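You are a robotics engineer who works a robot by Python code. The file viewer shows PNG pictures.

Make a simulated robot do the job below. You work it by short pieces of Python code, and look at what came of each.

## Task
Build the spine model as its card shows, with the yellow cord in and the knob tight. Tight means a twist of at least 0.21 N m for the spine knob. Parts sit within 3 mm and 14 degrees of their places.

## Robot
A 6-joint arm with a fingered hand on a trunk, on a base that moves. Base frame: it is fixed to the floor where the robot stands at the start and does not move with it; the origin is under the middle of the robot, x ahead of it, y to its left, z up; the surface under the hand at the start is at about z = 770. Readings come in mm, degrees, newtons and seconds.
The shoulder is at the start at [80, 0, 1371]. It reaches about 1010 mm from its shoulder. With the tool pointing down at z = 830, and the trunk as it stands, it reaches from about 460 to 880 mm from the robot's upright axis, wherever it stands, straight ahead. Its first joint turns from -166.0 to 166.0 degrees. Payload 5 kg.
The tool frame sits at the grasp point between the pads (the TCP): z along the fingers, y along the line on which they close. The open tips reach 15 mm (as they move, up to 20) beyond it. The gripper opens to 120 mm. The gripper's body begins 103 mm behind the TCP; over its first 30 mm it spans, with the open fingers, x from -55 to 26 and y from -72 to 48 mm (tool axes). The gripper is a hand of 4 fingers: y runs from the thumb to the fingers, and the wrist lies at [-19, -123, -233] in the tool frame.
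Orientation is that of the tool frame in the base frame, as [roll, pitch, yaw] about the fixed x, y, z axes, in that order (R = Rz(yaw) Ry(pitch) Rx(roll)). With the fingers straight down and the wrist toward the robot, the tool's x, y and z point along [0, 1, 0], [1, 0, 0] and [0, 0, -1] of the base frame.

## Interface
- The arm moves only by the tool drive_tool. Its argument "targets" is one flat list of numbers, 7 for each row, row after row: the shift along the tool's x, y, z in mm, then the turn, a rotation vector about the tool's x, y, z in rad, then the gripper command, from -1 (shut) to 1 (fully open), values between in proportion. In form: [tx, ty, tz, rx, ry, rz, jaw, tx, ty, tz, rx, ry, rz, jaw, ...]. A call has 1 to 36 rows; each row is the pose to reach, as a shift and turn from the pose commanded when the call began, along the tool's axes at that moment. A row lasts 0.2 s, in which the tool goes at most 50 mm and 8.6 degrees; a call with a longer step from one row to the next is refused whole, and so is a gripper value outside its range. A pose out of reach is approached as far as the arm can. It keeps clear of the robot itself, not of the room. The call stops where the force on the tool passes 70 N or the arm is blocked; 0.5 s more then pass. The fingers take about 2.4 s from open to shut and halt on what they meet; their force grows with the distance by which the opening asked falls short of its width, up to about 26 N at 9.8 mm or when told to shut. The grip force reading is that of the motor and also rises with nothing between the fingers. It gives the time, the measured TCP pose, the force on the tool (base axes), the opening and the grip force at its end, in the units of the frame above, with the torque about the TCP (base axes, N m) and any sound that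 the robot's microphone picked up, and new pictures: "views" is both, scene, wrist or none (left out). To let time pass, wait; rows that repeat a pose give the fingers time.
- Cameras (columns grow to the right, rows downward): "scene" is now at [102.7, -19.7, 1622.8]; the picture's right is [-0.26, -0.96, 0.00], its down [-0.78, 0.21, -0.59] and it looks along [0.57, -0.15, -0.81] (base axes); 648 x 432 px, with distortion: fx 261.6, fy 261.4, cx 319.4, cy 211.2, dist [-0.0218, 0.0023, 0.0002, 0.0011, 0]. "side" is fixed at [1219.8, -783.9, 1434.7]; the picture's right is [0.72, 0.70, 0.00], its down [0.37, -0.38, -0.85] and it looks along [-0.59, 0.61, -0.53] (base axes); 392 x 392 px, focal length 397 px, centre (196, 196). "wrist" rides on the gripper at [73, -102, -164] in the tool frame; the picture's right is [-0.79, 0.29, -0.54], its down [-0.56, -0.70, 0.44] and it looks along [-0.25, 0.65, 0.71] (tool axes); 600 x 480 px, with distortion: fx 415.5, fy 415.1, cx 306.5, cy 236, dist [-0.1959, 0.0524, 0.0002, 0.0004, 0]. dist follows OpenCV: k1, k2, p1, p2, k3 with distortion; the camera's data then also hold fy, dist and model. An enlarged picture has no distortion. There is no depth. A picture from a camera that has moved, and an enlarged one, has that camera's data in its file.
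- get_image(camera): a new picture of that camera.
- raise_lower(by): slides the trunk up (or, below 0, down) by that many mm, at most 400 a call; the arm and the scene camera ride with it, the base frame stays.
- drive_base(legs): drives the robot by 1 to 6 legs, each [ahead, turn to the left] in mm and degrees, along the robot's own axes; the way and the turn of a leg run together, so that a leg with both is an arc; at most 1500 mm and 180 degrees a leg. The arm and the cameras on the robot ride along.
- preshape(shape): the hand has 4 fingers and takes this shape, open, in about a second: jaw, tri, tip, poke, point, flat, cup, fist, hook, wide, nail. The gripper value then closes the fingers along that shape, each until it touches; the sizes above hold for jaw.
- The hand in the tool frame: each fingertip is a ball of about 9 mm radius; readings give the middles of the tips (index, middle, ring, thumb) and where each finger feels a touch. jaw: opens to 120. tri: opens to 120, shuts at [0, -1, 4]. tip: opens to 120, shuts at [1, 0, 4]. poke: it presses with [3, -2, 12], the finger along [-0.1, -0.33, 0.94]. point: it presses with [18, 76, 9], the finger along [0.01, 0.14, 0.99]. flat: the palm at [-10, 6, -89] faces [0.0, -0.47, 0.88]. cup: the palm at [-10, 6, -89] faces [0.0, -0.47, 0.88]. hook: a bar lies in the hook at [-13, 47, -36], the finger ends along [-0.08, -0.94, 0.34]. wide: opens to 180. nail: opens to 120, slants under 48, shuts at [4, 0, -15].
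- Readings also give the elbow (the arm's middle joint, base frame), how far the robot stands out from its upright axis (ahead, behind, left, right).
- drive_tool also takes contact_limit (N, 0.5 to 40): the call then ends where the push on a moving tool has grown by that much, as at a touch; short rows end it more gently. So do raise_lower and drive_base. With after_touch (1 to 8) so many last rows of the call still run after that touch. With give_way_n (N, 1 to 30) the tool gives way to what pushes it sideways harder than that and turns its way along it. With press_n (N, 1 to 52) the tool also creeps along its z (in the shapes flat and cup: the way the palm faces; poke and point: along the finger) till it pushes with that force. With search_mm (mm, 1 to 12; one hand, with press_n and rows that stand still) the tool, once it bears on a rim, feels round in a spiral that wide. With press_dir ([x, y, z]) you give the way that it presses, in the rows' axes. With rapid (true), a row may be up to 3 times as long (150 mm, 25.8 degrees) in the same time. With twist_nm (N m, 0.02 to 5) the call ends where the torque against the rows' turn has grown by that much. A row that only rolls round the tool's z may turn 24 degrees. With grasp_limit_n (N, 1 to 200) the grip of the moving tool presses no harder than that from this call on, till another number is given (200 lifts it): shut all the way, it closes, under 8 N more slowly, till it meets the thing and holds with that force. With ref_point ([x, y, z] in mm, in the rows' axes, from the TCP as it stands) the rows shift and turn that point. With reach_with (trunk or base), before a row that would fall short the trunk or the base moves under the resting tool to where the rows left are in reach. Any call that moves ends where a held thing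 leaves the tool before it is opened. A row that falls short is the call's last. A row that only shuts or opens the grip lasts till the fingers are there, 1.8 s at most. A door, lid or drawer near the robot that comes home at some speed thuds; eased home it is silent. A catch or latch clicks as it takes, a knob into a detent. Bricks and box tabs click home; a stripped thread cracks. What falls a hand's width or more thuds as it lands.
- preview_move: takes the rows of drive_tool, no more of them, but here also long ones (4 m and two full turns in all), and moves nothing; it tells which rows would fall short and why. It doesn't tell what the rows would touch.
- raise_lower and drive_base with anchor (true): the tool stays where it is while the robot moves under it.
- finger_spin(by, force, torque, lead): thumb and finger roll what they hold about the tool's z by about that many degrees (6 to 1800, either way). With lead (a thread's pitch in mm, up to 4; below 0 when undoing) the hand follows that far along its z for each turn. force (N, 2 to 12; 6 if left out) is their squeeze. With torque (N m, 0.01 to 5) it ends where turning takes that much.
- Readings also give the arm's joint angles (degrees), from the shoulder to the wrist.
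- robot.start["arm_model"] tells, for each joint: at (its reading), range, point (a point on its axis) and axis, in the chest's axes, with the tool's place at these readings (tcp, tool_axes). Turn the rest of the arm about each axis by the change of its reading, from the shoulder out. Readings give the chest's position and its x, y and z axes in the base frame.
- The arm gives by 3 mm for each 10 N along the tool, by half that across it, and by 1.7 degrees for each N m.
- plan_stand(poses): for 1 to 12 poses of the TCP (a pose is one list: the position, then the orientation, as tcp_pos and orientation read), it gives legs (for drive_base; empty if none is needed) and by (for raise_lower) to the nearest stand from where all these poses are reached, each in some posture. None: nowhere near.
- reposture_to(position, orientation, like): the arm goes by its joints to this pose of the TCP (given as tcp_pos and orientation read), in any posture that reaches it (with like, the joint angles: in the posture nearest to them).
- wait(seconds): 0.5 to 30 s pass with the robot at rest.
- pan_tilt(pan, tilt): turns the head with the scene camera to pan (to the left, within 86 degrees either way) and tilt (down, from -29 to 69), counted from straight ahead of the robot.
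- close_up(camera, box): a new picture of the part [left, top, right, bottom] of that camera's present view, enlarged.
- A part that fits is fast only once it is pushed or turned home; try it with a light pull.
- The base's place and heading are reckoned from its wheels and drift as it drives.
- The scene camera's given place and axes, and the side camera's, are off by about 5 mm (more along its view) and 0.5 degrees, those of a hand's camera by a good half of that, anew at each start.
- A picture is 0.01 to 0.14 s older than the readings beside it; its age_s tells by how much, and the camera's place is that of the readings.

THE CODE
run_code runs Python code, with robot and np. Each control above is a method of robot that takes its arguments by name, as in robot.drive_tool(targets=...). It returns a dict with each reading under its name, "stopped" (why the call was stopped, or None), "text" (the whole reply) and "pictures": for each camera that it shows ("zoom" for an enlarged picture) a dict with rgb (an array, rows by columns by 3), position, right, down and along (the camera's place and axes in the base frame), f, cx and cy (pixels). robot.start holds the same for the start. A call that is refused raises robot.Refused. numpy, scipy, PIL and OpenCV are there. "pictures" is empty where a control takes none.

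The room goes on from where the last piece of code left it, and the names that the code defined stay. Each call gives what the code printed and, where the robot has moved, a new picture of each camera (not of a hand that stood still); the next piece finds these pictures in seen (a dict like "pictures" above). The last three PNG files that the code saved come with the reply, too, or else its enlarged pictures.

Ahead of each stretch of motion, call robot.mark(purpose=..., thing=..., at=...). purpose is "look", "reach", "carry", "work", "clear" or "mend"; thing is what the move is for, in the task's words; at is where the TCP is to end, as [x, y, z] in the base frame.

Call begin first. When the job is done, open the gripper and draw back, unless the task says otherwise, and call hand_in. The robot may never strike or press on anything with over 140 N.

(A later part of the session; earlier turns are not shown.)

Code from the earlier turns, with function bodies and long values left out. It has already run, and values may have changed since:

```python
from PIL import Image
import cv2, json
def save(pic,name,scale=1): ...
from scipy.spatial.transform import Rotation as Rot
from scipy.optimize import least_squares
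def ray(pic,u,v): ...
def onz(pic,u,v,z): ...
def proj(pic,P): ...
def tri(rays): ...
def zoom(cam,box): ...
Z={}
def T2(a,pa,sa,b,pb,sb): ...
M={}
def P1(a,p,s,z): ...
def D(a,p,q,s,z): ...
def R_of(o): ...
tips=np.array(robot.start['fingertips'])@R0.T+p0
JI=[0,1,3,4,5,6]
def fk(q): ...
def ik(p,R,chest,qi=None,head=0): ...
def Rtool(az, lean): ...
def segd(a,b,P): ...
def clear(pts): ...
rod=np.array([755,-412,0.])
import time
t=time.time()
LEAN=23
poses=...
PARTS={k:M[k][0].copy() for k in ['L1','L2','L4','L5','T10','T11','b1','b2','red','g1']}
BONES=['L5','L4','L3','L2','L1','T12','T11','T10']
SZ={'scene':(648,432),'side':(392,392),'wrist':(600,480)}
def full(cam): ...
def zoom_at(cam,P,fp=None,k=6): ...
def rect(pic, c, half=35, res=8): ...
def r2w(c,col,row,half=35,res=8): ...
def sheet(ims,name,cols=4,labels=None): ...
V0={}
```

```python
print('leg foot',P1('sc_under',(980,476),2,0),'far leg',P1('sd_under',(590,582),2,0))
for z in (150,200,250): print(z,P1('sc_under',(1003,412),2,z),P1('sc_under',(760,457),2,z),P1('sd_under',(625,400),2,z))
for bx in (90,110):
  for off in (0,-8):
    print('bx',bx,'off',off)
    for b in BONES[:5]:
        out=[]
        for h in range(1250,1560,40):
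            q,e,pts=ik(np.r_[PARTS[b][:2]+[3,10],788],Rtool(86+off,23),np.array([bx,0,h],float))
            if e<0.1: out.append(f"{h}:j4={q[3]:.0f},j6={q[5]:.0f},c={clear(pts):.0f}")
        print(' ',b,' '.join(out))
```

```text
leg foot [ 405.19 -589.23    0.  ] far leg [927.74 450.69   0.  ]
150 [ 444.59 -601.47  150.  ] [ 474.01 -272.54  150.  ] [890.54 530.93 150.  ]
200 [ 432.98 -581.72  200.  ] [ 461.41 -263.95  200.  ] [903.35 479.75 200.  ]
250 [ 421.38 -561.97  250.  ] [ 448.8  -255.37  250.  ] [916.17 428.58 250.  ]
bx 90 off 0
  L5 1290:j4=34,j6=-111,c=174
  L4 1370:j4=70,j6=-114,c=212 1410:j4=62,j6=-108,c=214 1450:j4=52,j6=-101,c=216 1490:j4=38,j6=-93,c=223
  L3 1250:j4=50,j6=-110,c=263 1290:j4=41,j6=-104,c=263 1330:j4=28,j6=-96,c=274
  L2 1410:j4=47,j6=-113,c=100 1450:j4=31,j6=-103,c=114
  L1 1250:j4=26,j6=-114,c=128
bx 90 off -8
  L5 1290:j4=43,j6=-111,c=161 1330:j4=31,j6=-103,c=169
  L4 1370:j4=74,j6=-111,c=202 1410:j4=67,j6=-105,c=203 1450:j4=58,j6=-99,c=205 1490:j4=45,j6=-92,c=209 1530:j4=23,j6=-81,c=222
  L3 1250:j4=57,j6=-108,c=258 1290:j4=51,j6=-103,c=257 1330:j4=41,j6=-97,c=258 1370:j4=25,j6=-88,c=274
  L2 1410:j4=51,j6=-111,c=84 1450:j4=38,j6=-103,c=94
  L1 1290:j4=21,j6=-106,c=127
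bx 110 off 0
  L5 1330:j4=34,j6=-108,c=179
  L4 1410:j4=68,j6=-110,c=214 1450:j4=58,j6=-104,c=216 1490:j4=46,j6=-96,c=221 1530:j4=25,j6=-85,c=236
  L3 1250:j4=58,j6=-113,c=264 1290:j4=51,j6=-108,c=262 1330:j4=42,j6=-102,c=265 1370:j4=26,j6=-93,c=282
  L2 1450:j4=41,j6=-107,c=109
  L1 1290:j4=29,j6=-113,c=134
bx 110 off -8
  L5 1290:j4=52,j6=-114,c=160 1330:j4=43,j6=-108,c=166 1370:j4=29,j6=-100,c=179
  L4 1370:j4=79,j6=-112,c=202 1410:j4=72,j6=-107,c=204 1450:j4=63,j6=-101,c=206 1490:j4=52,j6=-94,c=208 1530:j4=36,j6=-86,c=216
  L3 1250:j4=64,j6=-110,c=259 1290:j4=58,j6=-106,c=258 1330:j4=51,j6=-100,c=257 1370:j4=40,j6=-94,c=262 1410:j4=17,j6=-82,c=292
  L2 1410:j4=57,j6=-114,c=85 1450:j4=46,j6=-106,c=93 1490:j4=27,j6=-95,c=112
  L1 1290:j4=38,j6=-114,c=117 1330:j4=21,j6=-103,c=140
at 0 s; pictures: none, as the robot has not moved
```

```python
def kind(n): return 'bone' if n[0] in 'LT' else {'b':'blue','g':'green','r':'red'}[n[0]]
def topmask(im,kd):
    im=cv2.GaussianBlur(im,(0,0),1.5);hsv=cv2.cvtColor(im,cv2.COLOR_RGB2HSV).astype(float);f=im.astype(float)
    if kd=='bone':
        g=f.mean(2);return g>0.72*np.percentile(g,97)
    H,S,V=hsv[...,0],hsv[...,1],hsv[...,2]
    m={'blue':(abs(H-107)<12),'green':(abs(H-66)<14),'red':((H<8)|(H>172))}[kd]&(S>75)&(V>60)
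    if m.sum()<500: return m
    return (m&(V>0.78*np.percentile(V[m],75)))|((V>200)&(cv2.dilate(m.astype(np.uint8),np.ones((9,9)))>0))
def find_hole(pic,P,kd,half=32,res=8,dbg=None):
    im=rect(pic,P,half,res);m=topmask(im,kd).astype(np.uint8)
    inv=cv2.morphologyEx(1-m,cv2.MORPH_OPEN,np.ones((11,11),np.uint8))
    cs,_=cv2.findContours(inv,cv2.RETR_LIST,cv2.CHAIN_APPROX_NONE);best=None
    for c in cs:
        a=cv2.contourArea(c)/res**2
        if not 55<a<150: continue
        (cx,cy),(w,h),ang=cv2.minAreaRect(c)
        if a/(w*h/res**2)<0.84 or max(w,h)/min(w,h)>1.25: continue
        d=np.hypot(cx-half*res,cy-half*res)
        if best is None or d<best[0]: best=(d,c,cx,cy,ang,(w+h)/4)
    out=None
    if best:
        pts=best[1][:,0,:].astype(float)
        def f(x):
            c,s=np.cos(x[2]),np.sin(x[2]);d=pts-x[:2]
            return np.maximum(abs(d@[c,s]),abs(d@[-s,c]))-x[3]
        x=least_squares(f,[best[2],best[3],np.radians(best[4]),best[5]],loss='soft_l1').x
        W=r2w(P,x[0],x[1],half,res);yaw=(-np.degrees(x[2])+45)%90-45
        out=dict(P=W,yaw=yaw,size=(2*x[3]+1)/res,uv=proj(pic,W)[0])
        if dbg is not None:
            im=im.copy();cv2.polylines(im,[np.int32(cv2.boxPoints(((x[0],x[1]),(2*x[3],2*x[3]),np.degrees(x[2]))))],True,(255,0,255),1)
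    if dbg is not None: dbg.append(cv2.resize(im,(300,300),interpolation=cv2.INTER_AREA))
    return out
OBS=[]   # (cam, view id, name, camera data, uv)
def cam_only(p): return {k:v for k,v in p.items() if k!='rgb'}
for (cam,n),pic in V0.items():
    o=find_hole(pic,PARTS[n],kind(n))
    if o: OBS.append((cam,0,n,cam_only(pic),o['uv']));print(cam,n,o['P'],round(o['yaw'],1),round(o['size'],2))
W0=full('wrist');save(W0,'a.png',2)
Z['sc_hand']=zoom('scene',[110,100,230,210]);save(Z['sc_hand'],'b.png',2)
```

```text
scene L1 [ 713.52 -150.01  806.43] -3.7 9.62
scene L2 [ 589.71 -141.52  807.09] -3.5 9.62
scene L4 [601.    44.   809.64] -3.7 9.57
scene L5 [719.18 -56.97 809.68] -2.8 9.57
scene T10 [595.85 -48.55 804.77] -3.7 9.51
scene T11 [725.47  35.61 805.85] -4.2 9.46
scene b1 [522.93 -74.69 793.16] -3.6 10.45
scene b2 [469.8  -72.88 793.18] -3.5 10.56
scene red [ 452.97 -137.43  792.94] 34.4 10.59
scene g1 [ 525.22 -157.39  790.9 ] 41.7 10.38
scene L3 [730.77 128.15 808.6 ] -3.6 9.67
side L1 [ 712.75 -150.25  806.43] -3.9 9.55
side L2 [ 588.72 -141.89  807.09] -3.4 9.53
side L4 [600.55  43.08 809.64] -2.8 9.47
side L5 [718.27 -57.42 809.68] -3.6 9.55
side T10 [595.22 -49.43 804.77] -4.1 9.65
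side T11 [724.79  34.99 805.85] -4.5 9.55
side b1 [522.06 -75.53 793.16] -3.3 10.23
side b2 [468.77 -73.67 793.18] -3.3 10.19
side red [ 452.   -138.31  792.94] 34.5 10.0
side g1 [ 524.63 -158.18  790.9 ] 41.5 10.03
side b3 [534.89  71.05 793.2 ] -3.3 10.15
side b4 [481.49 149.35 793.2 ] -2.8 10.39
side g2 [477.02  75.35 791.  ] -3.2 10.22
side g3 [539.02 145.76 791.  ] -3.2 10.22
side T12 [605.75 136.55 806.3 ] -3.4 9.59
side L3 [729.65 128.   808.6 ] -3.2 9.52
wrist L5 [722.87 -38.89 809.68] -3.8 9.12
wrist L3 [735.08 145.48 808.6 ] -3.7 9.36
at 0 s; pictures: a.png, b.png
```

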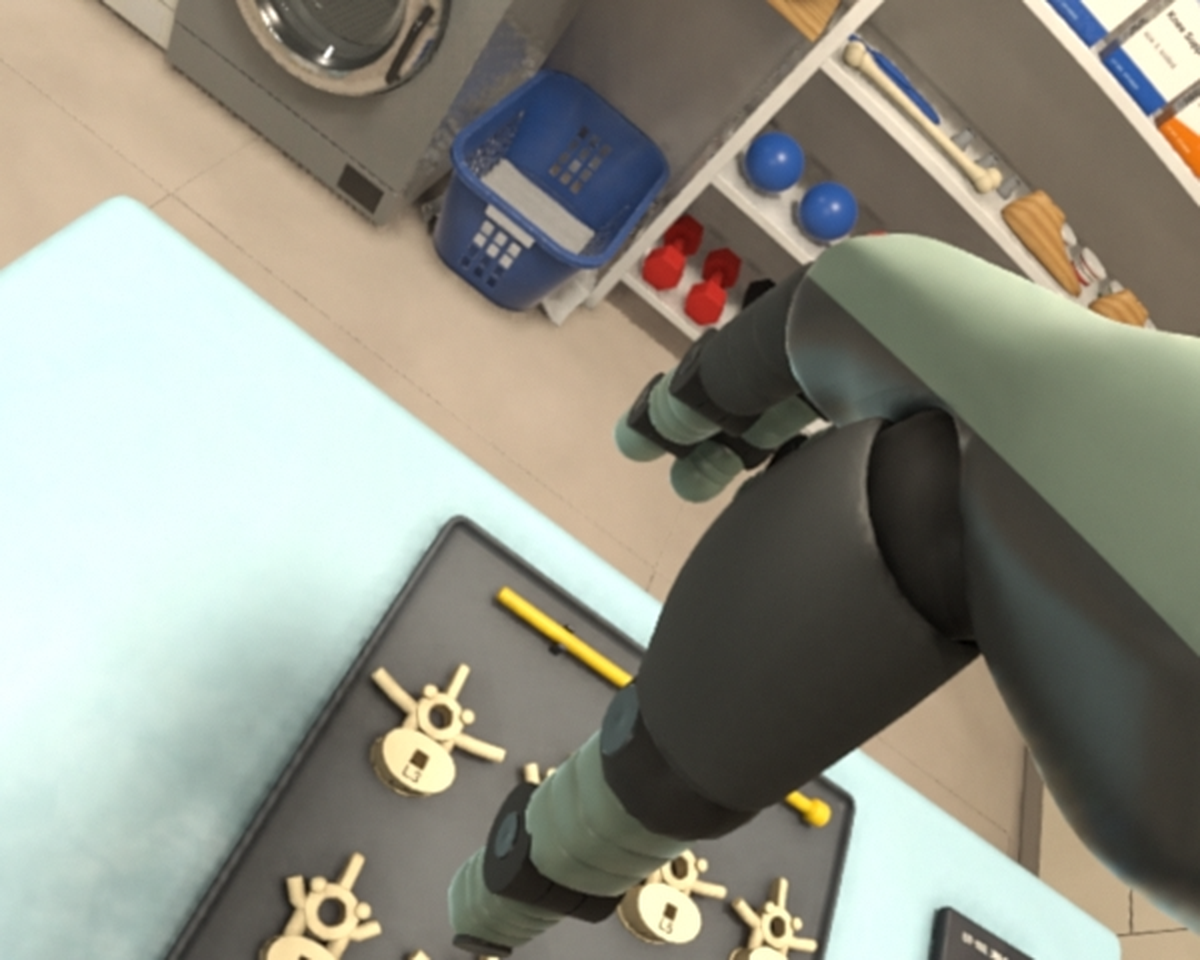

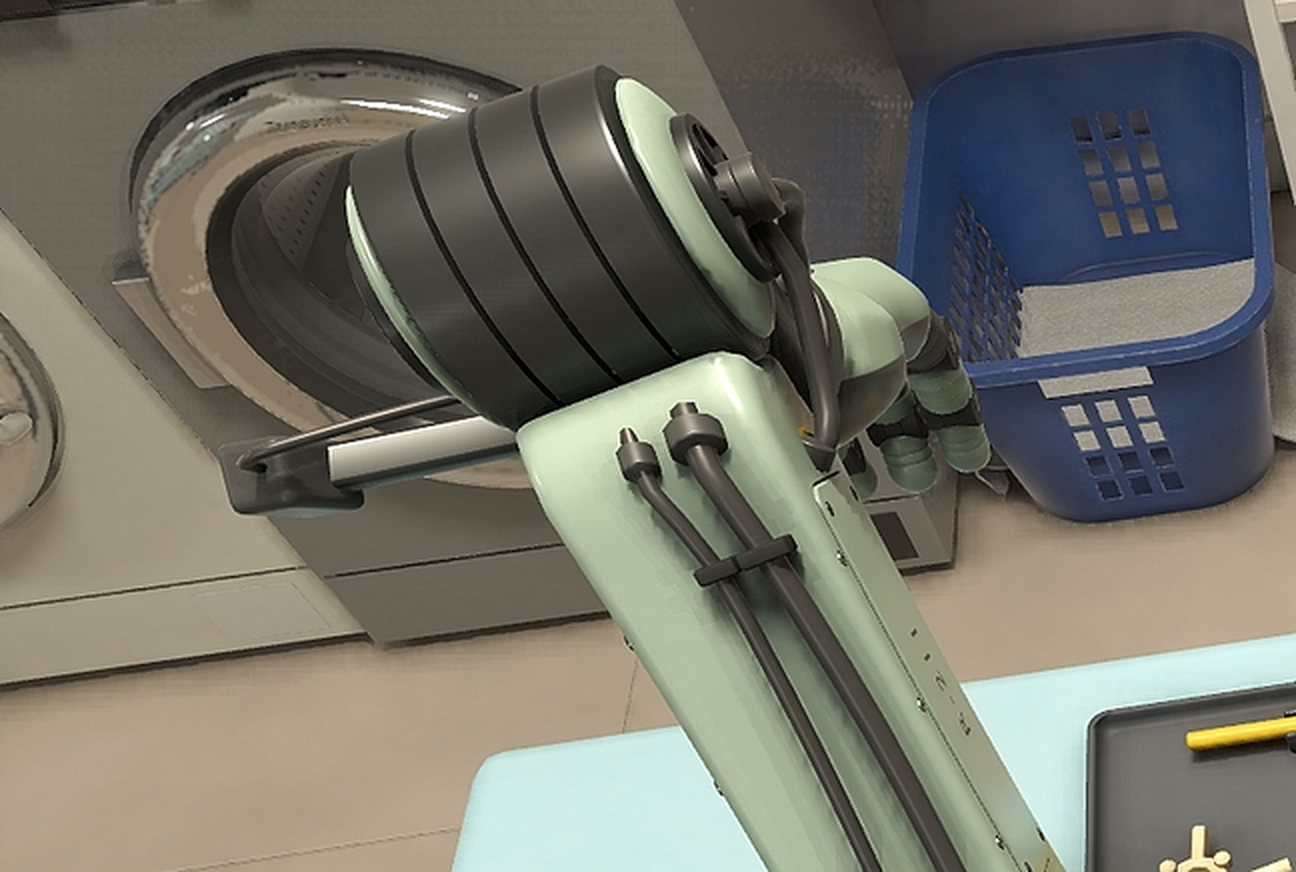

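```python
Z['w_f']=zoom('wrist',[290,190,390,270]);Z['w_t']=zoom('wrist',[200,400,300,480])
Z['sc_f']=zoom_at('scene',tips[1]);Z['sd_f']=zoom_at('side',tips[1]);Z['sd_t']=zoom_at('side',tips[3])
def draw_balls(pic,pts,r=9,scale=1):
    im=cv2.resize(pic['rgb'],None,fx=scale,fy=scale,interpolation=cv2.INTER_CUBIC)
    for P in pts:
        d=P-pic['position'];L=np.linalg.norm(d);d=d/L;a=np.cross(d,[0.3,.5,.8]);a/=np.linalg.norm(a);b=np.cross(d,a)
        t=np.linspace(0,2*np.pi,40);uv=proj(pic,P+r*(np.outer(np.cos(t),a)+np.outer(np.sin(t),b)))
        cv2.polylines(im,[np.int32(((uv+.5)*scale-.5)*16)],True,(255,0,255),1,cv2.LINE_AA,4)
    return im
sheet([draw_balls(Z[k],tips) for k in ['w_f','w_t']],'a.png',2)
Image.fromarray(draw_balls(Z['sc_f'],tips,scale=2)).save('b.png')
sheet([draw_balls(Z[k],tips,scale=1.5) for k in ['sd_f','sd_t']],'c.png',2)
```

```text
at 0 s; pictures: a.png, b.png, c.png
```

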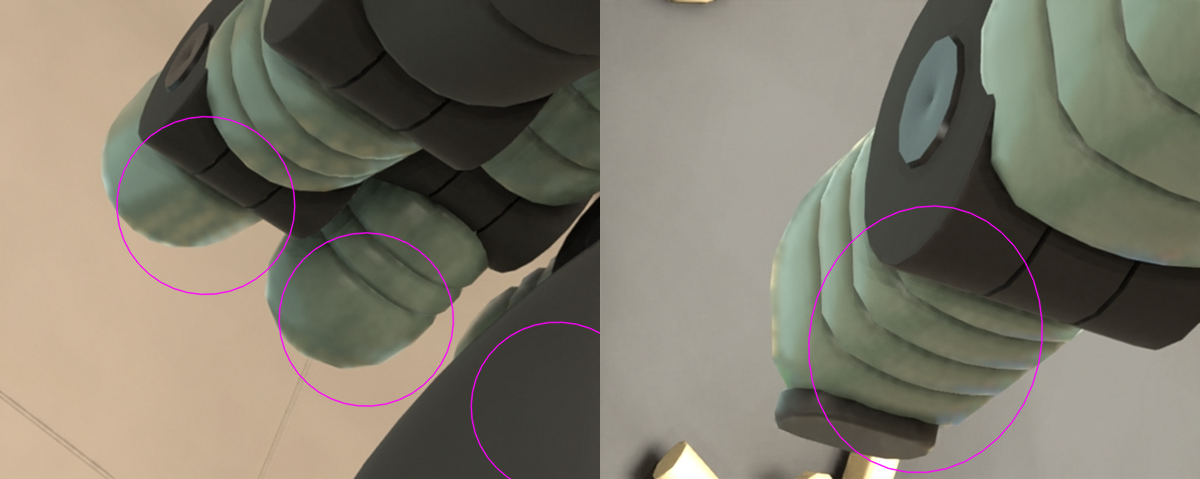

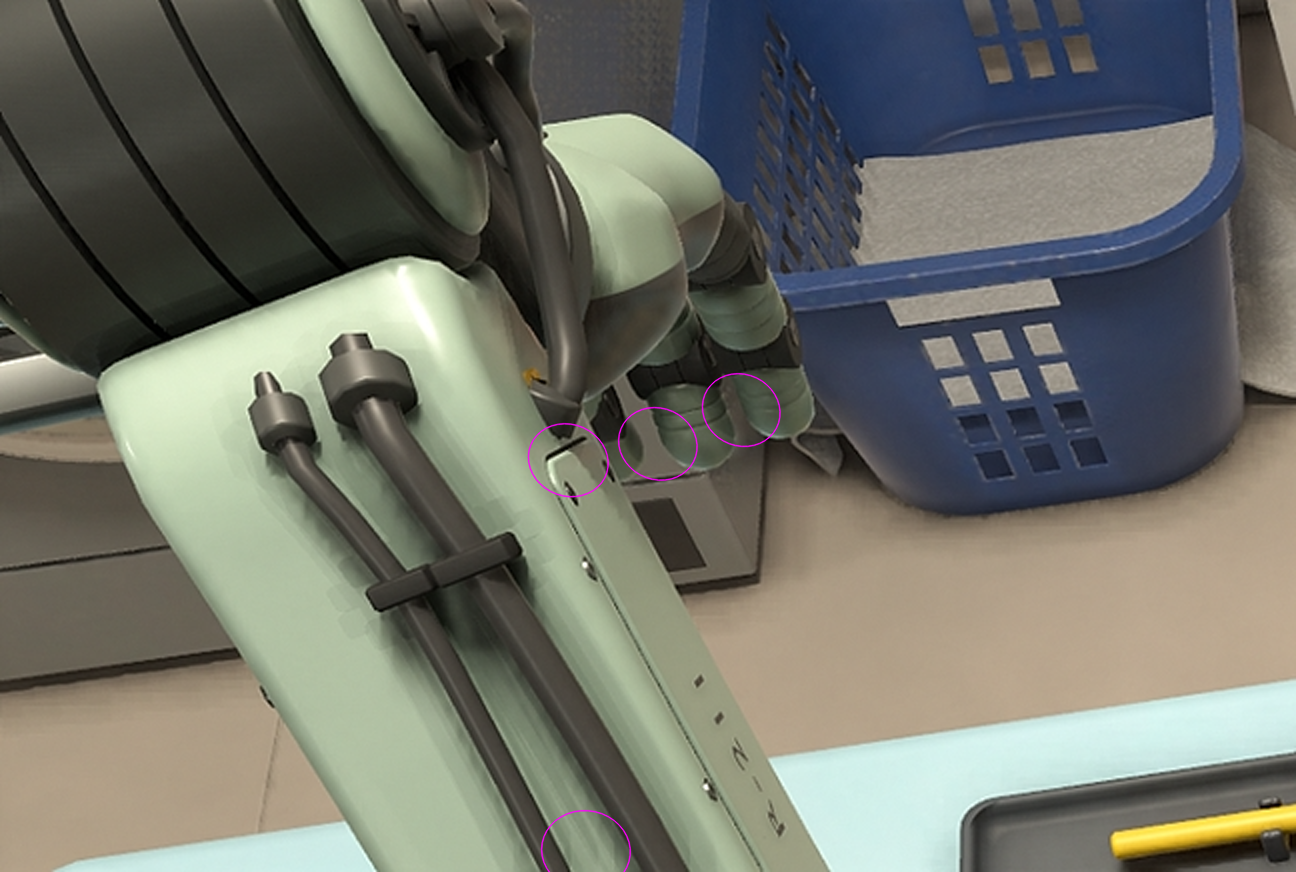

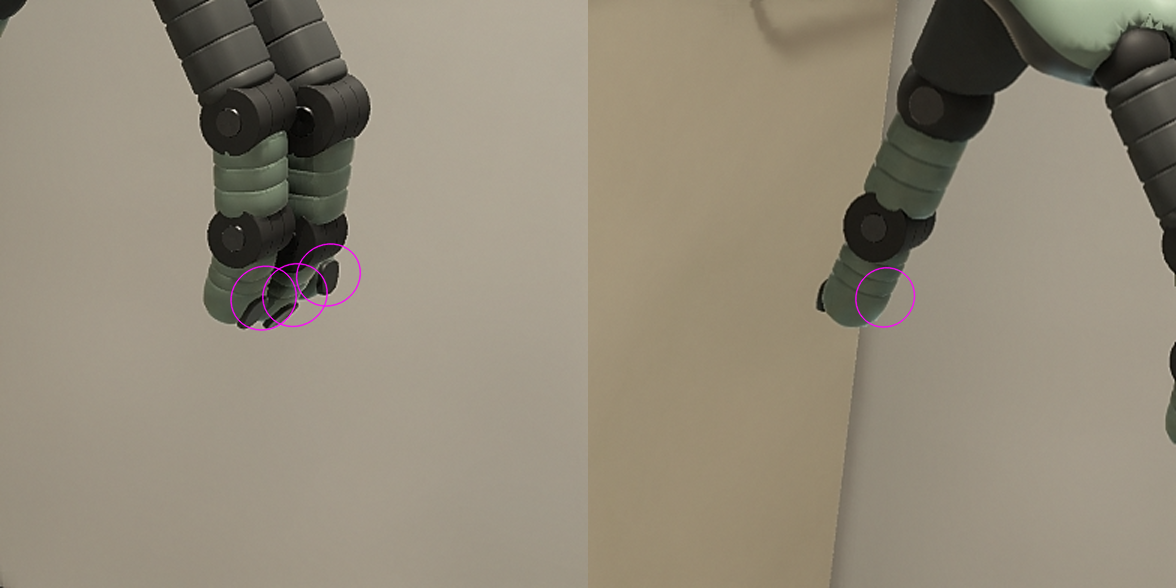

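```python
CAL={c:np.zeros(6) for c in SZ}
def fix(pic,cam,x=None):
    x=CAL[cam] if x is None else x
    A=np.c_[pic['right'],pic['down'],pic['along']]
    U,_,Vt=np.linalg.svd(A);A=U@Vt
    B=A@Rot.from_rotvec(np.radians(x[3:])).as_matrix()
    p=dict(pic);p['position']=np.array(pic['position'])+A@x[:3];p['right'],p['down'],p['along']=B.T
    return p
ANCH=[('wrist',cam_only(Z['w_f']),tips[0],(188,162),0.6),('wrist',cam_only(Z['w_f']),tips[1],(352,283),0.6),('wrist',cam_only(Z['w_t']),tips[3],(289,300),1.2),
 ('scene',cam_only(Z['sc_f']),tips[2],(779/2,403/2),0.7),('scene',cam_only(Z['sc_f']),tips[1],(696/2,435/2),0.7),
 ('side',cam_only(Z['sd_f']),tips[2],(234/1.5,294/1.5),0.8),('side',cam_only(Z['sd_t']),tips[3],(265/1.5,297/1.5),0.8)]
PTS={k:v.copy() for k,v in PARTS.items()}
for n,(a,pa,sa,b,pb,sb) in dict(tip=('sc_tip',(468,191),1.5,'sd_tip',(363,151),2),canal=('sc_base',(462,341),1.5,'sd_base',(361,240),2),arrow=('sc_base',(494,538),1.5,'sd_base',(249,241),2)).items():
    PTS[n]=T2(a,pa,sa,b,pb,sb)[0]
    OBS.append(('scene',0,n,cam_only(Z[a]),(np.array(pa)+.5)/sa-.5));OBS.append(('side',0,n,cam_only(Z[b]),(np.array(pb)+.5)/sb-.5))
def res_mm(p,P,uv):
    return (proj(p,P)[0]-uv)*np.linalg.norm(P-p['position'])/p['f']
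ODO=np.zeros(3)  # start frame -> reckoned frame after the drive
def mv(P,o):
    c,s=np.cos(np.radians(o[2])),np.sin(np.radians(o[2]));return np.array([c*P[0]-s*P[1]+o[0],s*P[0]+c*P[1]+o[1],P[2]])
def BA(verbose=True):
    global ODO
    names=list(PTS);cams=list(SZ)
    sig={'scene':[5,5,9,.5,.5,.5],'side':[5,5,9,.5,.5,.5],'wrist':[3,3,5,.3,.3,.3]}
    def f(x):
        c={k:x[6*i:6*i+6] for i,k in enumerate(cams)};o=x[18:21];P=dict(zip(names,x[21:].reshape(-1,3)));r=[]
        for k in cams: r+=list(c[k]/sig[k])
        r+=list(o/[2,2,.2])
        # points live in the present (reckoned) frame; view 0 and the side camera in the start frame
        for cam,v,n,p,uv in OBS:
            Q=mv(P[n],o) if (v==0 or cam=='side') else P[n]
            r+=list(res_mm(fix(p,cam,c[cam]),Q,uv)/0.35)
        for i,(cam,p,Q,uv,s) in enumerate(ANCH):
            if cam=='side' and i>=7: Q=mv(Q,o)
            r+=list(res_mm(fix(p,cam,c[cam]),Q,np.array(uv))/s)
        for g in (['b1','b2','b3','b4','red'],['g1','g2','g3']):
            for n in g[1:]: r.append((P[n][2]-P[g[0]][2])/.2)
        r.append((P['T12'][2]-(P['T11'][2]+P['L1'][2])/2)/.3)
        return np.array(r)
    x0=np.r_[np.concatenate([CAL[k] for k in cams]),ODO,np.concatenate([PTS[n] for n in names])]
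    s=least_squares(f,x0,loss='soft_l1',max_nfev=25);x=s.x
    sd=np.sqrt(np.diag(np.linalg.pinv(s.jac.T@s.jac)))
    for i,k in enumerate(cams): CAL[k]=x[6*i:6*i+6]
    ODO=x[18:21]
    for n,P in zip(names,x[21:].reshape(-1,3)): PTS[n]=P
    if verbose:
        print('rms',np.sqrt(np.mean(s.fun**2)),'odo',ODO)
        for i,k in enumerate(cams): print(k,CAL[k],sd[6*i:6*i+6])
        for i,n in enumerate(names): print(n,PTS[n],sd[21+3*i:24+3*i])
    return s
t=time.time();BA();print(time.time()-t)
```

```text
rms 0.690034619785848 odo [1.59 6.21 0.3 ]
scene [-7.35  0.37 -0.55 -0.05 -0.12 -0.16] [3.68 3.51 4.68 0.25 0.24 0.24]
side [ 8.79 -1.82  2.05 -0.   -0.01  0.24] [5.11 4.1  6.2  0.2  0.24 0.22]
wrist [ 0.94  2.45  1.88 -0.4   0.27 -0.53] [1.18 1.21 1.67 0.25 0.25 0.3 ]
L1 [ 713.09 -150.59  804.76] [ 3.68 13.36  2.29]
L2 [ 588.95 -141.72  805.96] [ 3.72 12.94  2.32]
L4 [601.45  44.23 807.33] [ 3.24 12.89  2.13]
L5 [719.23 -57.45 807.68] [ 3.31 13.33  2.15]
T10 [595.69 -48.65 802.95] [ 3.38 12.91  2.22]
T11 [726.14  35.46 803.27] [ 3.17 13.32  2.11]
b1 [522.36 -74.71 792.08] [ 3.59 12.72  2.44]
b2 [469.1  -72.69 792.1 ] [ 3.7  12.59  2.44]
red [ 451.95 -137.32  792.11] [ 3.97 12.59  2.46]
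g1 [ 524.38 -157.5   789.61] [ 3.91 12.77  2.5 ]
b3 [536.97  71.38 792.08] [ 3.38 12.83  2.45]
b4 [484.12 150.1  792.08] [ 3.69 12.77  2.45]
g2 [477.01  78.42 789.51] [ 4.5  13.08  2.51]
g3 [541.74 146.03 789.65] [ 3.62 12.98  2.5 ]
T12 [607.7  137.69 804.03] [ 3.5  13.05  2.18]
L3 [731.82 128.37 805.84] [ 3.27 13.33  2.07]
tip [ 754.84 -412.29 1113.6 ] [ 5.34 13.74  2.08]
canal [ 722.85 -410.73  841.39] [ 5.34 13.66  2.69]
arrow [ 658.45 -406.21  794.98] [ 5.35 13.44  2.89]
7.808515548706055
at 0 s; pictures: none, as the robot has not moved
```

```python
for n in PTS: PTS[n]=mv(PTS[n],ODO)
ODO=np.zeros(3)
robot.mark(purpose='reach',thing='blue disc under L5',at=[524,-66,795])
r=robot.drive_base(legs=[[110,0]]);print(r['text'])
r=robot.preshape(shape='tip');print(r['text'])
LAST=r
save(zoom_at('side',np.array(r['tcp_pos'])+[0,0,50],k=3),'a.png',2)
```

```text
time_s: 1.4
tcp_pos: [796.8, 185.4, 1092.7]
orientation: [180.0, 0.0, 89.8]
contact_force: [-0.6, -0.6, 0.2]
ft_torque: [0.02, -0.05, -0.04]
width: 119.9
gripper_force: 0.1
shape: jaw
fingertips: [[7.4, 67.9, 4.1], [-14.1, 68.9, 4.7], [-36.2, 70.2, -0.2], [0.2, -68.7, 1.4]]
joint angles: [-19.0, 38.0, 0.0, 105.4, -11.8, -107.6, 11.7]
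elbow: [457.4, 87.8, 1073.2]
trunk travel left (down, up): [-650.0, 190.0]
robot x, y, heading: [108.6, 0.9, -0.1]
stands out: [780.0, 296.0, 338.0, 338.0]
chest position: [107.4, -0.9, 1370.3]
chest axes: [[1.0, -0.0017, 0.0015], [0.0017, 1.0, -0.0001], [-0.0015, 0.0001, 1.0]]
head pan, tilt: [-15.3, 54.0]
time_s: 2.3
tcp_pos: [797.3, 185.0, 1091.5]
orientation: [-179.9, 0.0, 89.8]
contact_force: [0.2, 0.7, -0.3]
ft_torque: [-0.01, 0.0, 0.02]
width: 115.8
gripper_force: 0.0
shape: tip
fingertips: [[1.5, 64.7, 5.0], [-11.9, -3.6, -50.4], [-33.4, -7.9, -63.2], [1.1, -70.3, 2.2]]
joint angles: [-19.0, 38.0, 0.0, 105.5, -11.9, -107.6, 11.7]
elbow: [457.4, 87.8, 1073.2]
trunk travel left (down, up): [-650.0, 190.0]
robot x, y, heading: [108.5, 0.9, -0.1]
stands out: [766.0, 296.0, 338.0, 338.0]
chest position: [107.7, -1.0, 1369.8]
chest axes: [[1.0, -0.0017, 0.0001], [0.0017, 1.0, -0.0001], [-0.0001, 0.0001, 1.0]]
head pan, tilt: [-15.3, 54.0]
at 2 s; pictures: scene, wrist, side, a.png
```

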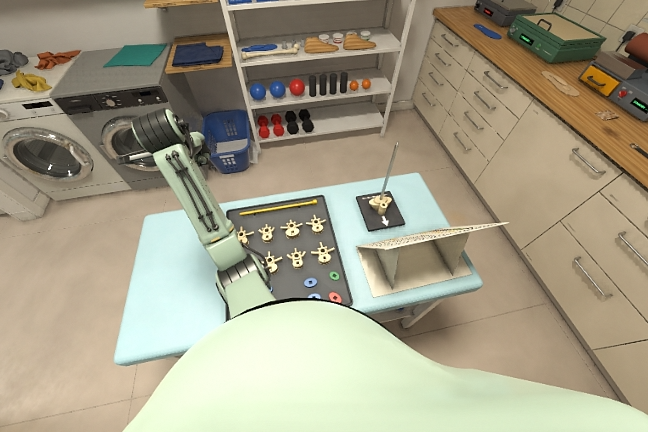

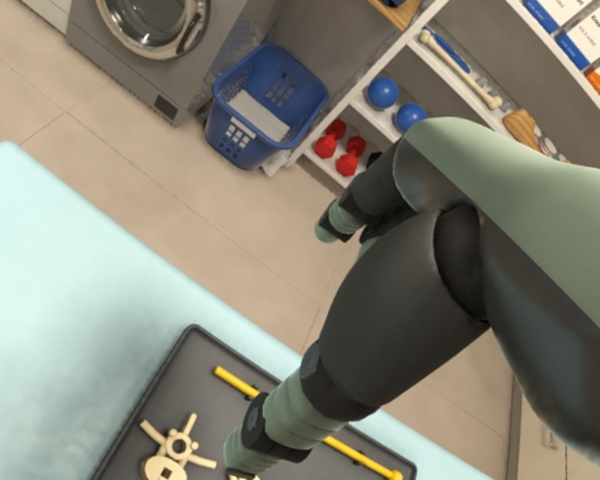

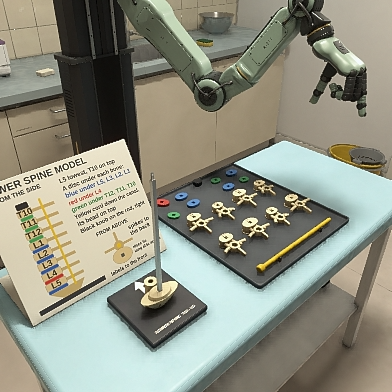

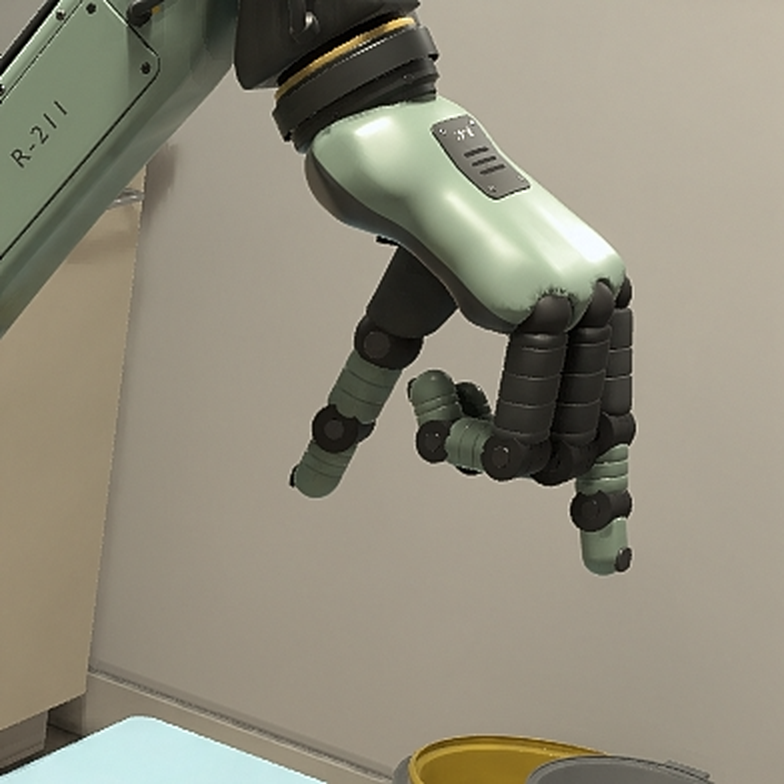

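```python
def pose(r): return np.array(r['tcp_pos'],float),R_of(r['orientation'])
def tipsW(r):
    p,R=pose(r);return np.array(r['fingertips'])@R.T+p
p1,R1=pose(LAST);tp=tipsW(LAST)
VIEW=0
def add_views(cams=('scene','wrist'),names=None,k=None):
    global VIEW
    VIEW+=1
    for cam in cams:
        fp=full(cam)
        for n in (names or PARTS):
            z=zoom_at(cam,PTS[n],fix(fp,cam),6 if cam!='wrist' else (k or 3))
            if z is None: continue
            o=find_hole(fix(z,cam),PTS[n],kind(n))
            if o and np.linalg.norm(o['P']-PTS[n])<12:
                OBS.append((cam,VIEW,n,cam_only(z),o['uv']));print(cam,n,o['P']-PTS[n],round(o['yaw'],1),round(o['size'],2))
add_views()
zs=fix(zoom_at('side',p1+[20,0,25],k=6),'side');Z['sd_h2']=zs
Image.fromarray(draw_balls(zs,tp,scale=3)).save('a.png')
Z['sc_tip1']=zoom_at('scene',PTS['tip']);Z['sc_base1']=zoom_at('scene',PTS['canal'])
def draw_pts(pic,pts,scale=2,col=(255,0,255)):
    im=cv2.resize(pic['rgb'],None,fx=scale,fy=scale,interpolation=cv2.INTER_CUBIC)
    for uv in proj(pic,np.array(pts)):
        cv2.drawMarker(im,tuple(int(round(a)) for a in (uv+.5)*scale-.5),col,cv2.MARKER_CROSS,9,1)
    return im
Image.fromarray(draw_pts(fix(Z['sc_tip1'],'scene'),[PTS['tip']])).save('b.png')
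Image.fromarray(draw_pts(fix(Z['sc_base1'],'scene'),[PTS['canal'],PTS['arrow']])).save('c.png')
```

```text
scene L1 [-1.57 -1.49  0.  ] -3.2 9.58
scene L2 [-1.66 -1.18  0.  ] -3.4 9.59
scene L5 [-1.4  -1.35  0.  ] -3.5 9.58
scene T10 [-1.22 -1.67  0.  ] -3.7 9.58
scene T11 [-1.29 -1.55  0.  ] -3.2 9.48
scene b1 [-1.38 -1.38  0.  ] -3.4 10.6
scene red [-1.32 -1.31  0.  ] 34.2 10.76
scene g1 [-1.46 -1.18  0.  ] 41.5 10.61
wrist L3 [ 0.85 -4.    0.  ] -3.9 9.5
at 2 s; pictures: a.png, b.png, c.png
```

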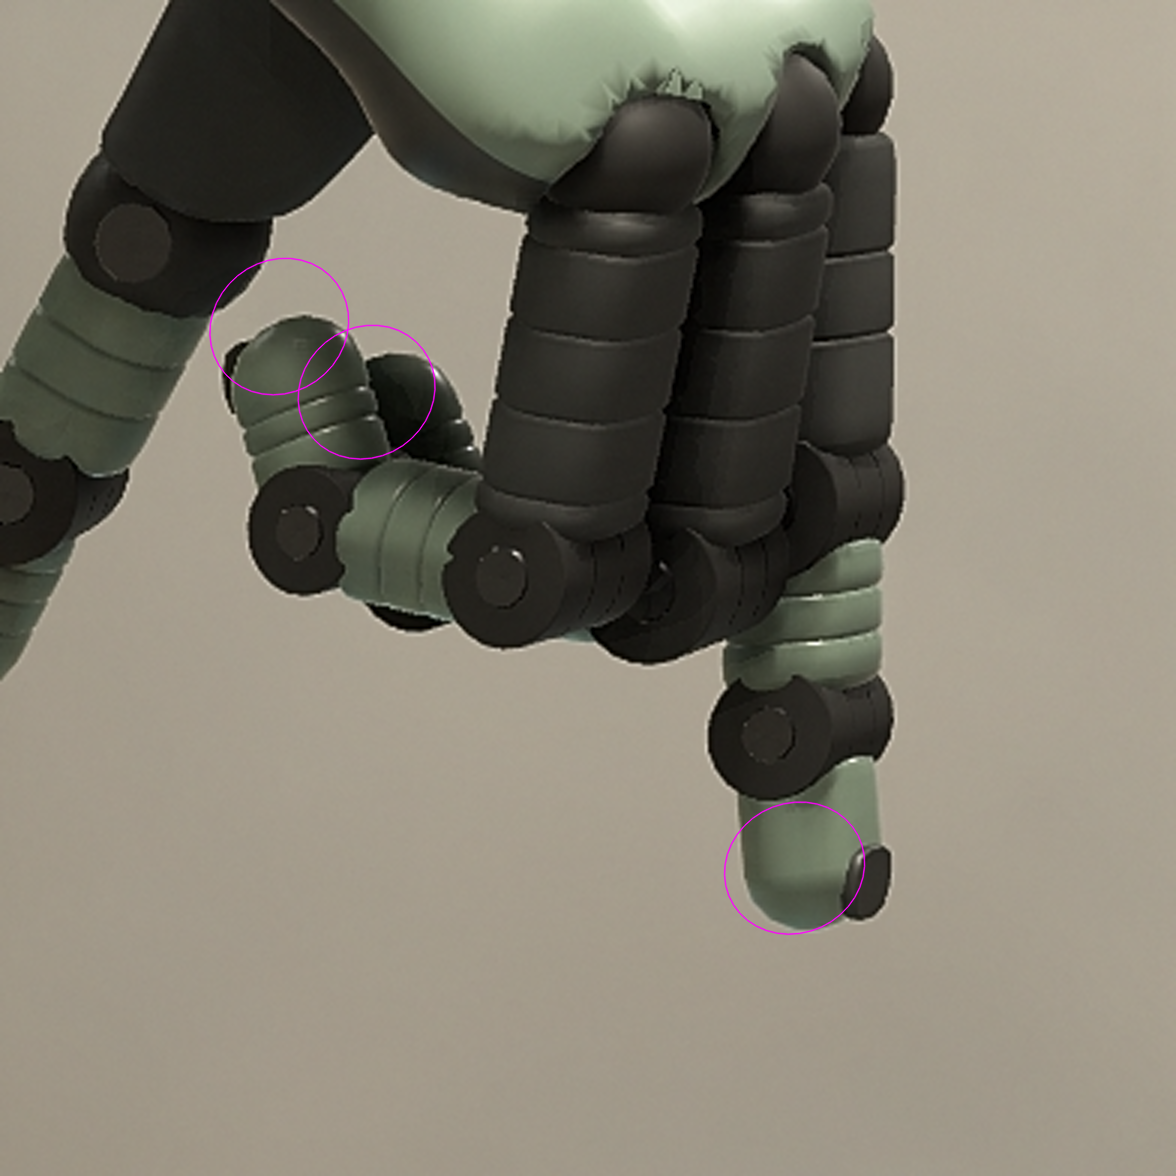

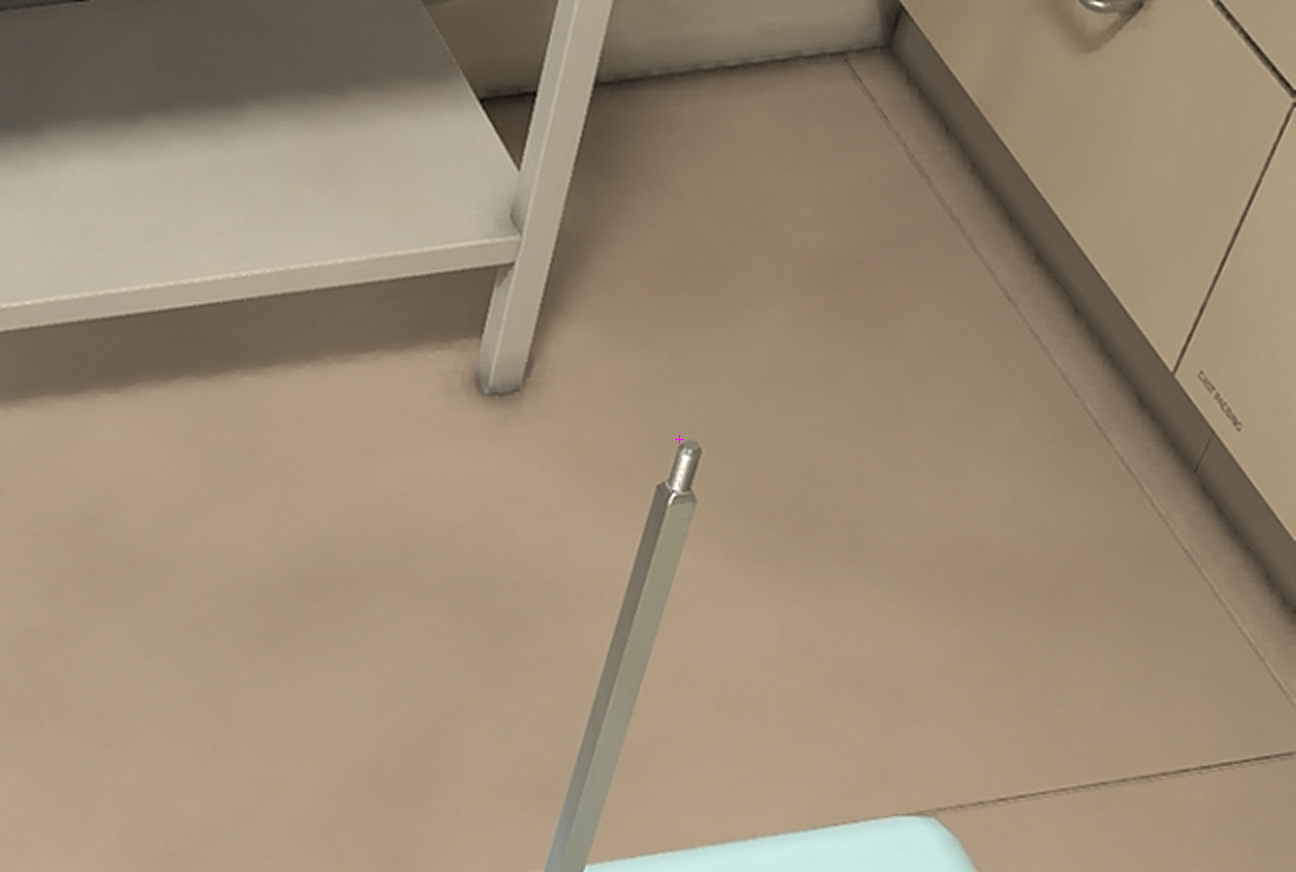

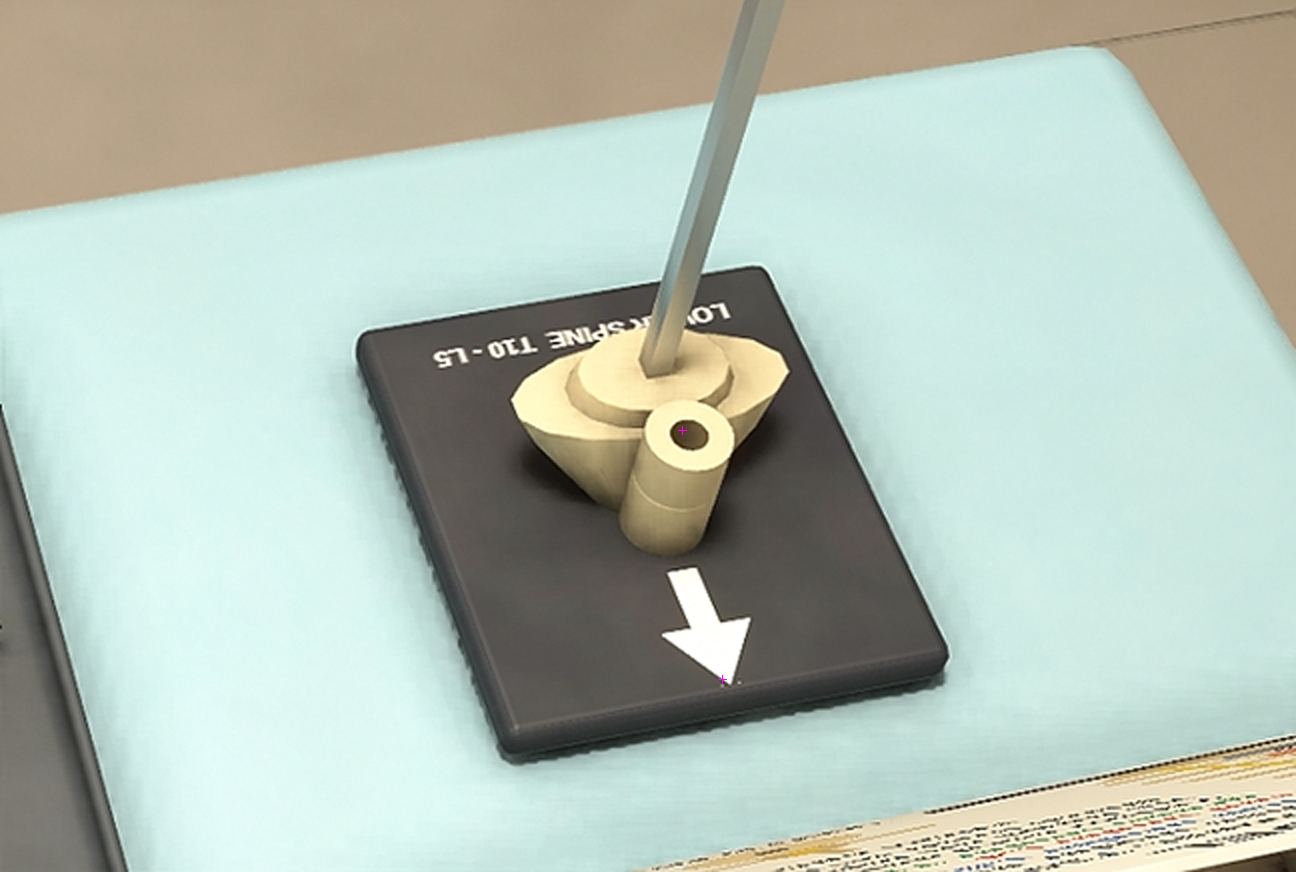

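```python
def px(p,s): return (np.array(p,float)+.5)/s-.5
OBS.append(('scene',VIEW,'tip',cam_only(Z['sc_tip1']),px((690,446),2)))
OBS.append(('scene',VIEW,'canal',cam_only(Z['sc_base1']),px((689,435),2)))
OBS.append(('scene',VIEW,'arrow',cam_only(Z['sc_base1']),px((731,686),2)))
BA()
zs=fix(zoom_at('side',p1+[20,0,25],k=6),'side')
def on_tool_x(pic,uv,xt):
    o,d=ray(pic,*uv);o=mv(o,-ODO);o=R1.T@(o-p1);d=R1.T@d;return o+d*(xt-o[0])/d[0]
for n,uv,xt in [('ringPIP',(502,577),-45),('ringDIP',(299,532),-44),('midPIP',(650,595),-23),('midDIP',(412,568),-22),('idxDIP',(768,734),-7),('idxtip',(810,862),1.5),('ringtip',(300,380),-34)]:
    P=on_tool_x(zs,px(uv,3),xt)
    for L in (23,):
        c,s=np.cos(np.radians(L)),np.sin(np.radians(L));d=P-[1,0,4]
        print(n,P,'behind',round(-d[0]*c-d[2]*s,1),'lowest above ball centre',round(-d[2]*c+d[0]*s-9*c,1))
print(robot.get_image(camera='side')['text'])
```

```text
rms 0.47513864406020945 odo [ 0.9  -0.48  0.16]
scene [-5.58 -3.06  1.22 -0.43 -0.34  0.17] [3.18 2.89 4.38 0.19 0.22 0.2 ]
side [ 4.9  -1.07  5.19 -0.01  0.25  0.11] [4.25 3.8  5.86 0.2  0.2  0.19]
wrist [ 1.81  2.68 -0.23 -0.25 -0.04  0.02] [1.04 1.21 1.74 0.24 0.2  0.21]
L1 [ 713.   -139.59  802.12] [1.65 2.01 1.95]
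L2 [ 589.14 -130.88  803.32] [2.02 2.04 2.  ]
L4 [602.02  54.94 805.57] [1.61 1.47 1.92]
L5 [719.19 -46.44 805.47] [1.37 1.6  1.87]
T10 [596.11 -37.99 800.78] [1.79 1.71 1.96]
T11 [726.34  46.43 801.47] [1.18 1.33 1.88]
b1 [522.82 -63.96 789.47] [2.17 1.93 2.14]
b2 [469.7  -61.94 789.5 ] [2.4  2.02 2.14]
red [ 452.47 -126.72  789.46] [2.59 2.25 2.16]
g1 [ 524.7  -146.67  786.98] [2.33 2.21 2.16]
b3 [536.81  83.01 789.47] [1.88 2.2  2.15]
b4 [483.86 161.95 789.47] [2.16 2.55 2.15]
g2 [478.53  88.11 786.98] [2.31 2.51 2.17]
g3 [541.2  158.37 786.98] [1.96 2.72 2.17]
T12 [607.53 149.46 801.79] [1.73 2.2  1.9 ]
L3 [732.4  139.09 804.66] [1.05 1.19 1.88]
tip [ 753.47 -402.21 1110.45] [2.38 2.99 1.81]
canal [ 722.16 -399.52  837.42] [2.4  3.22 2.2 ]
arrow [ 657.73 -395.01  790.84] [2.56 3.26 2.39]
ringPIP [-45.    30.32 -39.1 ] behind 59.2 lowest above ball centre 13.4
ringDIP [-44.     0.36 -38.34] behind 58.0 lowest above ball centre 13.1
midPIP [-23.    41.84 -34.11] behind 37.0 lowest above ball centre 17.4
midDIP [-22.     7.54 -29.83] behind 34.4 lowest above ball centre 13.9
idxDIP [ -7.    55.71 -14.01] behind 14.4 lowest above ball centre 5.2
idxtip [ 1.5  62.2   4.92] behind -0.8 lowest above ball centre -8.9
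ringtip [-34.    -8.16 -55.39] behind 55.4 lowest above ball centre 32.7
taken
at 2 s; pictures: 106_zoom.png
```

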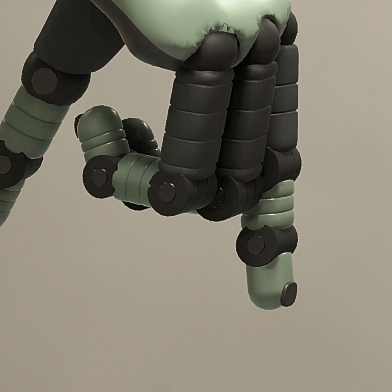

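```python
from scipy.interpolate import BSpline
def fx(key,cam):
    p=fix(Z[key],cam);return p
def T2c(a,pa,sa,b,pb,sb):
    P,e=tri([ray(fx(a,'scene'),*px(pa,sa)),ray(fx(b,'side'),*px(pb,sb))]);return mv(P,-ODO)
cTL=T2c('sc_card',(311,398),2,'S0',(370,416),3);cBL=T2c('sc_card',(149,453),2,'S0',(499,745),3)
dv=np.array([-13.5,-355.5,0]);print(cTL,cBL)
cardP=np.array([(1-v)*cTL+v*cBL+u*dv for u in np.linspace(0,1,37) for v in np.linspace(0,1,31)]+[cBL+[-188*v,10*v,0]+u*dv for u in np.linspace(0,1,8) for v in np.linspace(0,1,12)]+[(1-w)*((1-v)*cTL+v*cBL)+w*(cBL+[-188,10,0])+0.19*dv for w in np.linspace(0,1,12) for v in np.linspace(0,1,12)])
ROD=PTS['tip'].copy()
G=np.array([1.3,0,4.0])
def spheres(w):
    h=w/2+9
    return np.array([(1,h,4,9),(2,h+5,-16,11),(5,max(50,h+8),-42,15),(12,45,-85,15),(-13,42,-34,13),(-35,30,-39,13),(-12,7,-30,13),(-34,0,-38,13),(-35,40,-80,16),
      (1,-h,3,9),(0,-h-4,-20,11),(0,-max(48,h),-50,16),(0,-55,-90,22),(-15,20,-100,42),(-17,-20,-120,43),(-19,-60,-155,45),(-19,-90,-190,48),(-19,-123,-233,62),(73,-102,-164,30),(30,-100,-185,22)],float)
def bspline(W,n=400):
    W=np.array(W,float);k=min(3,len(W)-1);m=len(W)
    t=np.r_[np.zeros(k),np.linspace(0,1,m-k+1),np.ones(k)]
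    return BSpline(t,W,k)(np.linspace(0,1,n))
def toPose(s):
    R=Rtool(s[3],s[4]);return s[:3]-R@G,R
def state(p,R):
    az=np.degrees(np.arctan2(R[1,1],R[0,1]));lean=np.degrees(np.arctan2(R[2,0],-R[2,2]))
    return np.r_[p+R@G,az,lean]
def timed(poses,vmax=46,wmax=8.0,ramp_in=3,ramp_out=4):
    P=np.array([p for p,R in poses]);Rs=Rot.from_matrix([R for p,R in poses])
    c=np.maximum(np.linalg.norm(np.diff(P,axis=0),axis=1)/vmax,np.degrees((Rs[1:]*Rs[:-1].inv()).magnitude())/wmax)
    s=np.r_[0,np.cumsum(c)];n=1
    while True:
        i=np.arange(n);v=np.minimum(1,np.minimum((i+1)/(ramp_in+1),(n-i)/(ramp_out+1)))
        if v.sum()>=s[-1]: break
        n+=1
    ss=np.cumsum(v)/v.sum()*s[-1];u=np.interp(ss,s,np.arange(len(s)));out=[]
    for a in u:
        i=min(int(a),len(s)-2);f=a-i
        out.append(((1-f)*P[i]+f*P[i+1],(Rs[i]*Rot.from_rotvec(f*(Rs[i].inv()*Rs[i+1]).as_rotvec())).as_matrix()))
    return out
CMD=[p1.copy(),R1.copy()];GRIP=1.0
def gv(w): return float(np.clip(w/60-1,-1,1))
def rows_of(path,g):
    g=np.broadcast_to(g,len(path));o=[]
    for (p,R),gg in zip(path,g): o+=list(CMD[1].T@(p-CMD[0]))+list(Rot.from_matrix(CMD[1].T@R).as_rotvec())+[gg]
    return [float(a) for a in o]
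def check(path,w=60,dh=0,show=False,qi=None):
    chest=np.array(LAST['chest position'],float)+[0,0,dh];q=np.array(LAST['joint angles'],float) if qi is None else qi;S=spheres(w);T=[]
    for p,R in path:
        q,e,pts=ik(p,R,chest,q);C=S[:,:3]@R.T+p
        hc=(np.linalg.norm(C[:,None]-cardP[None],axis=2).min(1)-S[:,3]).min()
        rz=np.c_[np.tile(ROD[:2],(len(C),1)),np.minimum(C[:,2],ROD[2])]
        hr=(np.linalg.norm(C-rz,axis=1)-S[:,3]).min()-5
        T.append([e,q[3],q[5],clear(pts),hc,hr,min(pts[3][2]-55,(C[:,2]-S[:,3]).min())])
        if show: print((p+R@G).round(0),q[JI].round(0),np.round(T[-1],0))
    T=np.array(T);print(f'rows {len(path)} ikerr {T[:,0].max():.1f} j4min {T[:,1].min():.0f} j6min {T[:,2].min():.0f} armaxis-card {T[:,3].min():.0f} hand-card {T[:,4].min():.0f} hand-rod {T[:,5].min():.0f} lowest {T[:,6].min():.0f}')
    return T
def brief(r):
    p,R=pose(r);s=state(p,R)
    print('t',r['time_s'],'stopped',r['stopped'],'| pinch',s,'| err',p-CMD[0],np.degrees(Rot.from_matrix(R@CMD[1].T).as_rotvec()),'| F',r['contact_force'],'T',r['ft_torque'],'| w',r['width'],r['gripper_force'],'| tips',r['fingertips'][0],r['fingertips'][3],'| h',r['chest position'][2],'q',np.round(r['joint angles']))
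def run(path,g=None,quiet=False,**kw):
    global LAST,GRIP
    g=np.broadcast_to(GRIP if g is None else g,len(path));i=0
    while i<len(path):
        n=min(36,len(path)-i)
        r=robot.drive_tool(targets=rows_of(path[i:i+n],g[i:i+n]),**kw);LAST=r;GRIP=float(g[i+n-1])
        if r['stopped']: CMD[:]=pose(r);break
        CMD[:]=[path[i+n-1][0].copy(),path[i+n-1][1].copy()];i+=n
    if not quiet: brief(r)
    return r
def plan(W,**kw):
    s0=state(*CMD);tilt=Rot.from_matrix(CMD[1]@Rtool(s0[3],s0[4]).T).as_rotvec()
    S=bspline([s0]+[np.array(w,float) for w in W],200);ps=[]
    for i,s in enumerate(S):
        R=Rot.from_rotvec(tilt*(1-i/199)).as_matrix()@Rtool(s[3],s[4]);ps.append((s[:3]-R@G,R))
    return timed(ps,**kw)
def preview(path): print(robot.preview_move(targets=rows_of(path[:36],GRIP))['text'])
b=PTS['b1']
path=plan([[700,100,1020,-30,8],[560,-40,920,-88,22],[b[0],b[1],870,-93.5,23],[b[0],b[1],825,-93.5,23]])
check(path);preview(path)
```

```text
[ 463.77 -249.68 1037.06] [ 611.09 -256.06  778.93]
rows 17 ikerr 0.0 j4min 107 j6min -111 armaxis-card 315 hand-card 130 hand-rod 355 lowest 816
would fall short: row 15, 16, 17 (row 15: the arm would meet the robot's body; short by 21.0 mm and 2.0 degrees; the last pose is in reach with the trunk moved by -100.0 mm; with reach_with the robot looks for a place from which the rows are in reach)
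fingertips at the last pose, as now bent (base frame): [[521.0, -128.0, 823.0], [491.0, -58.0, 868.0], [467.0, -53.0, 872.0], [526.0, 6.0, 825.0]]
at 2 s; pictures: scene, wrist, side
```

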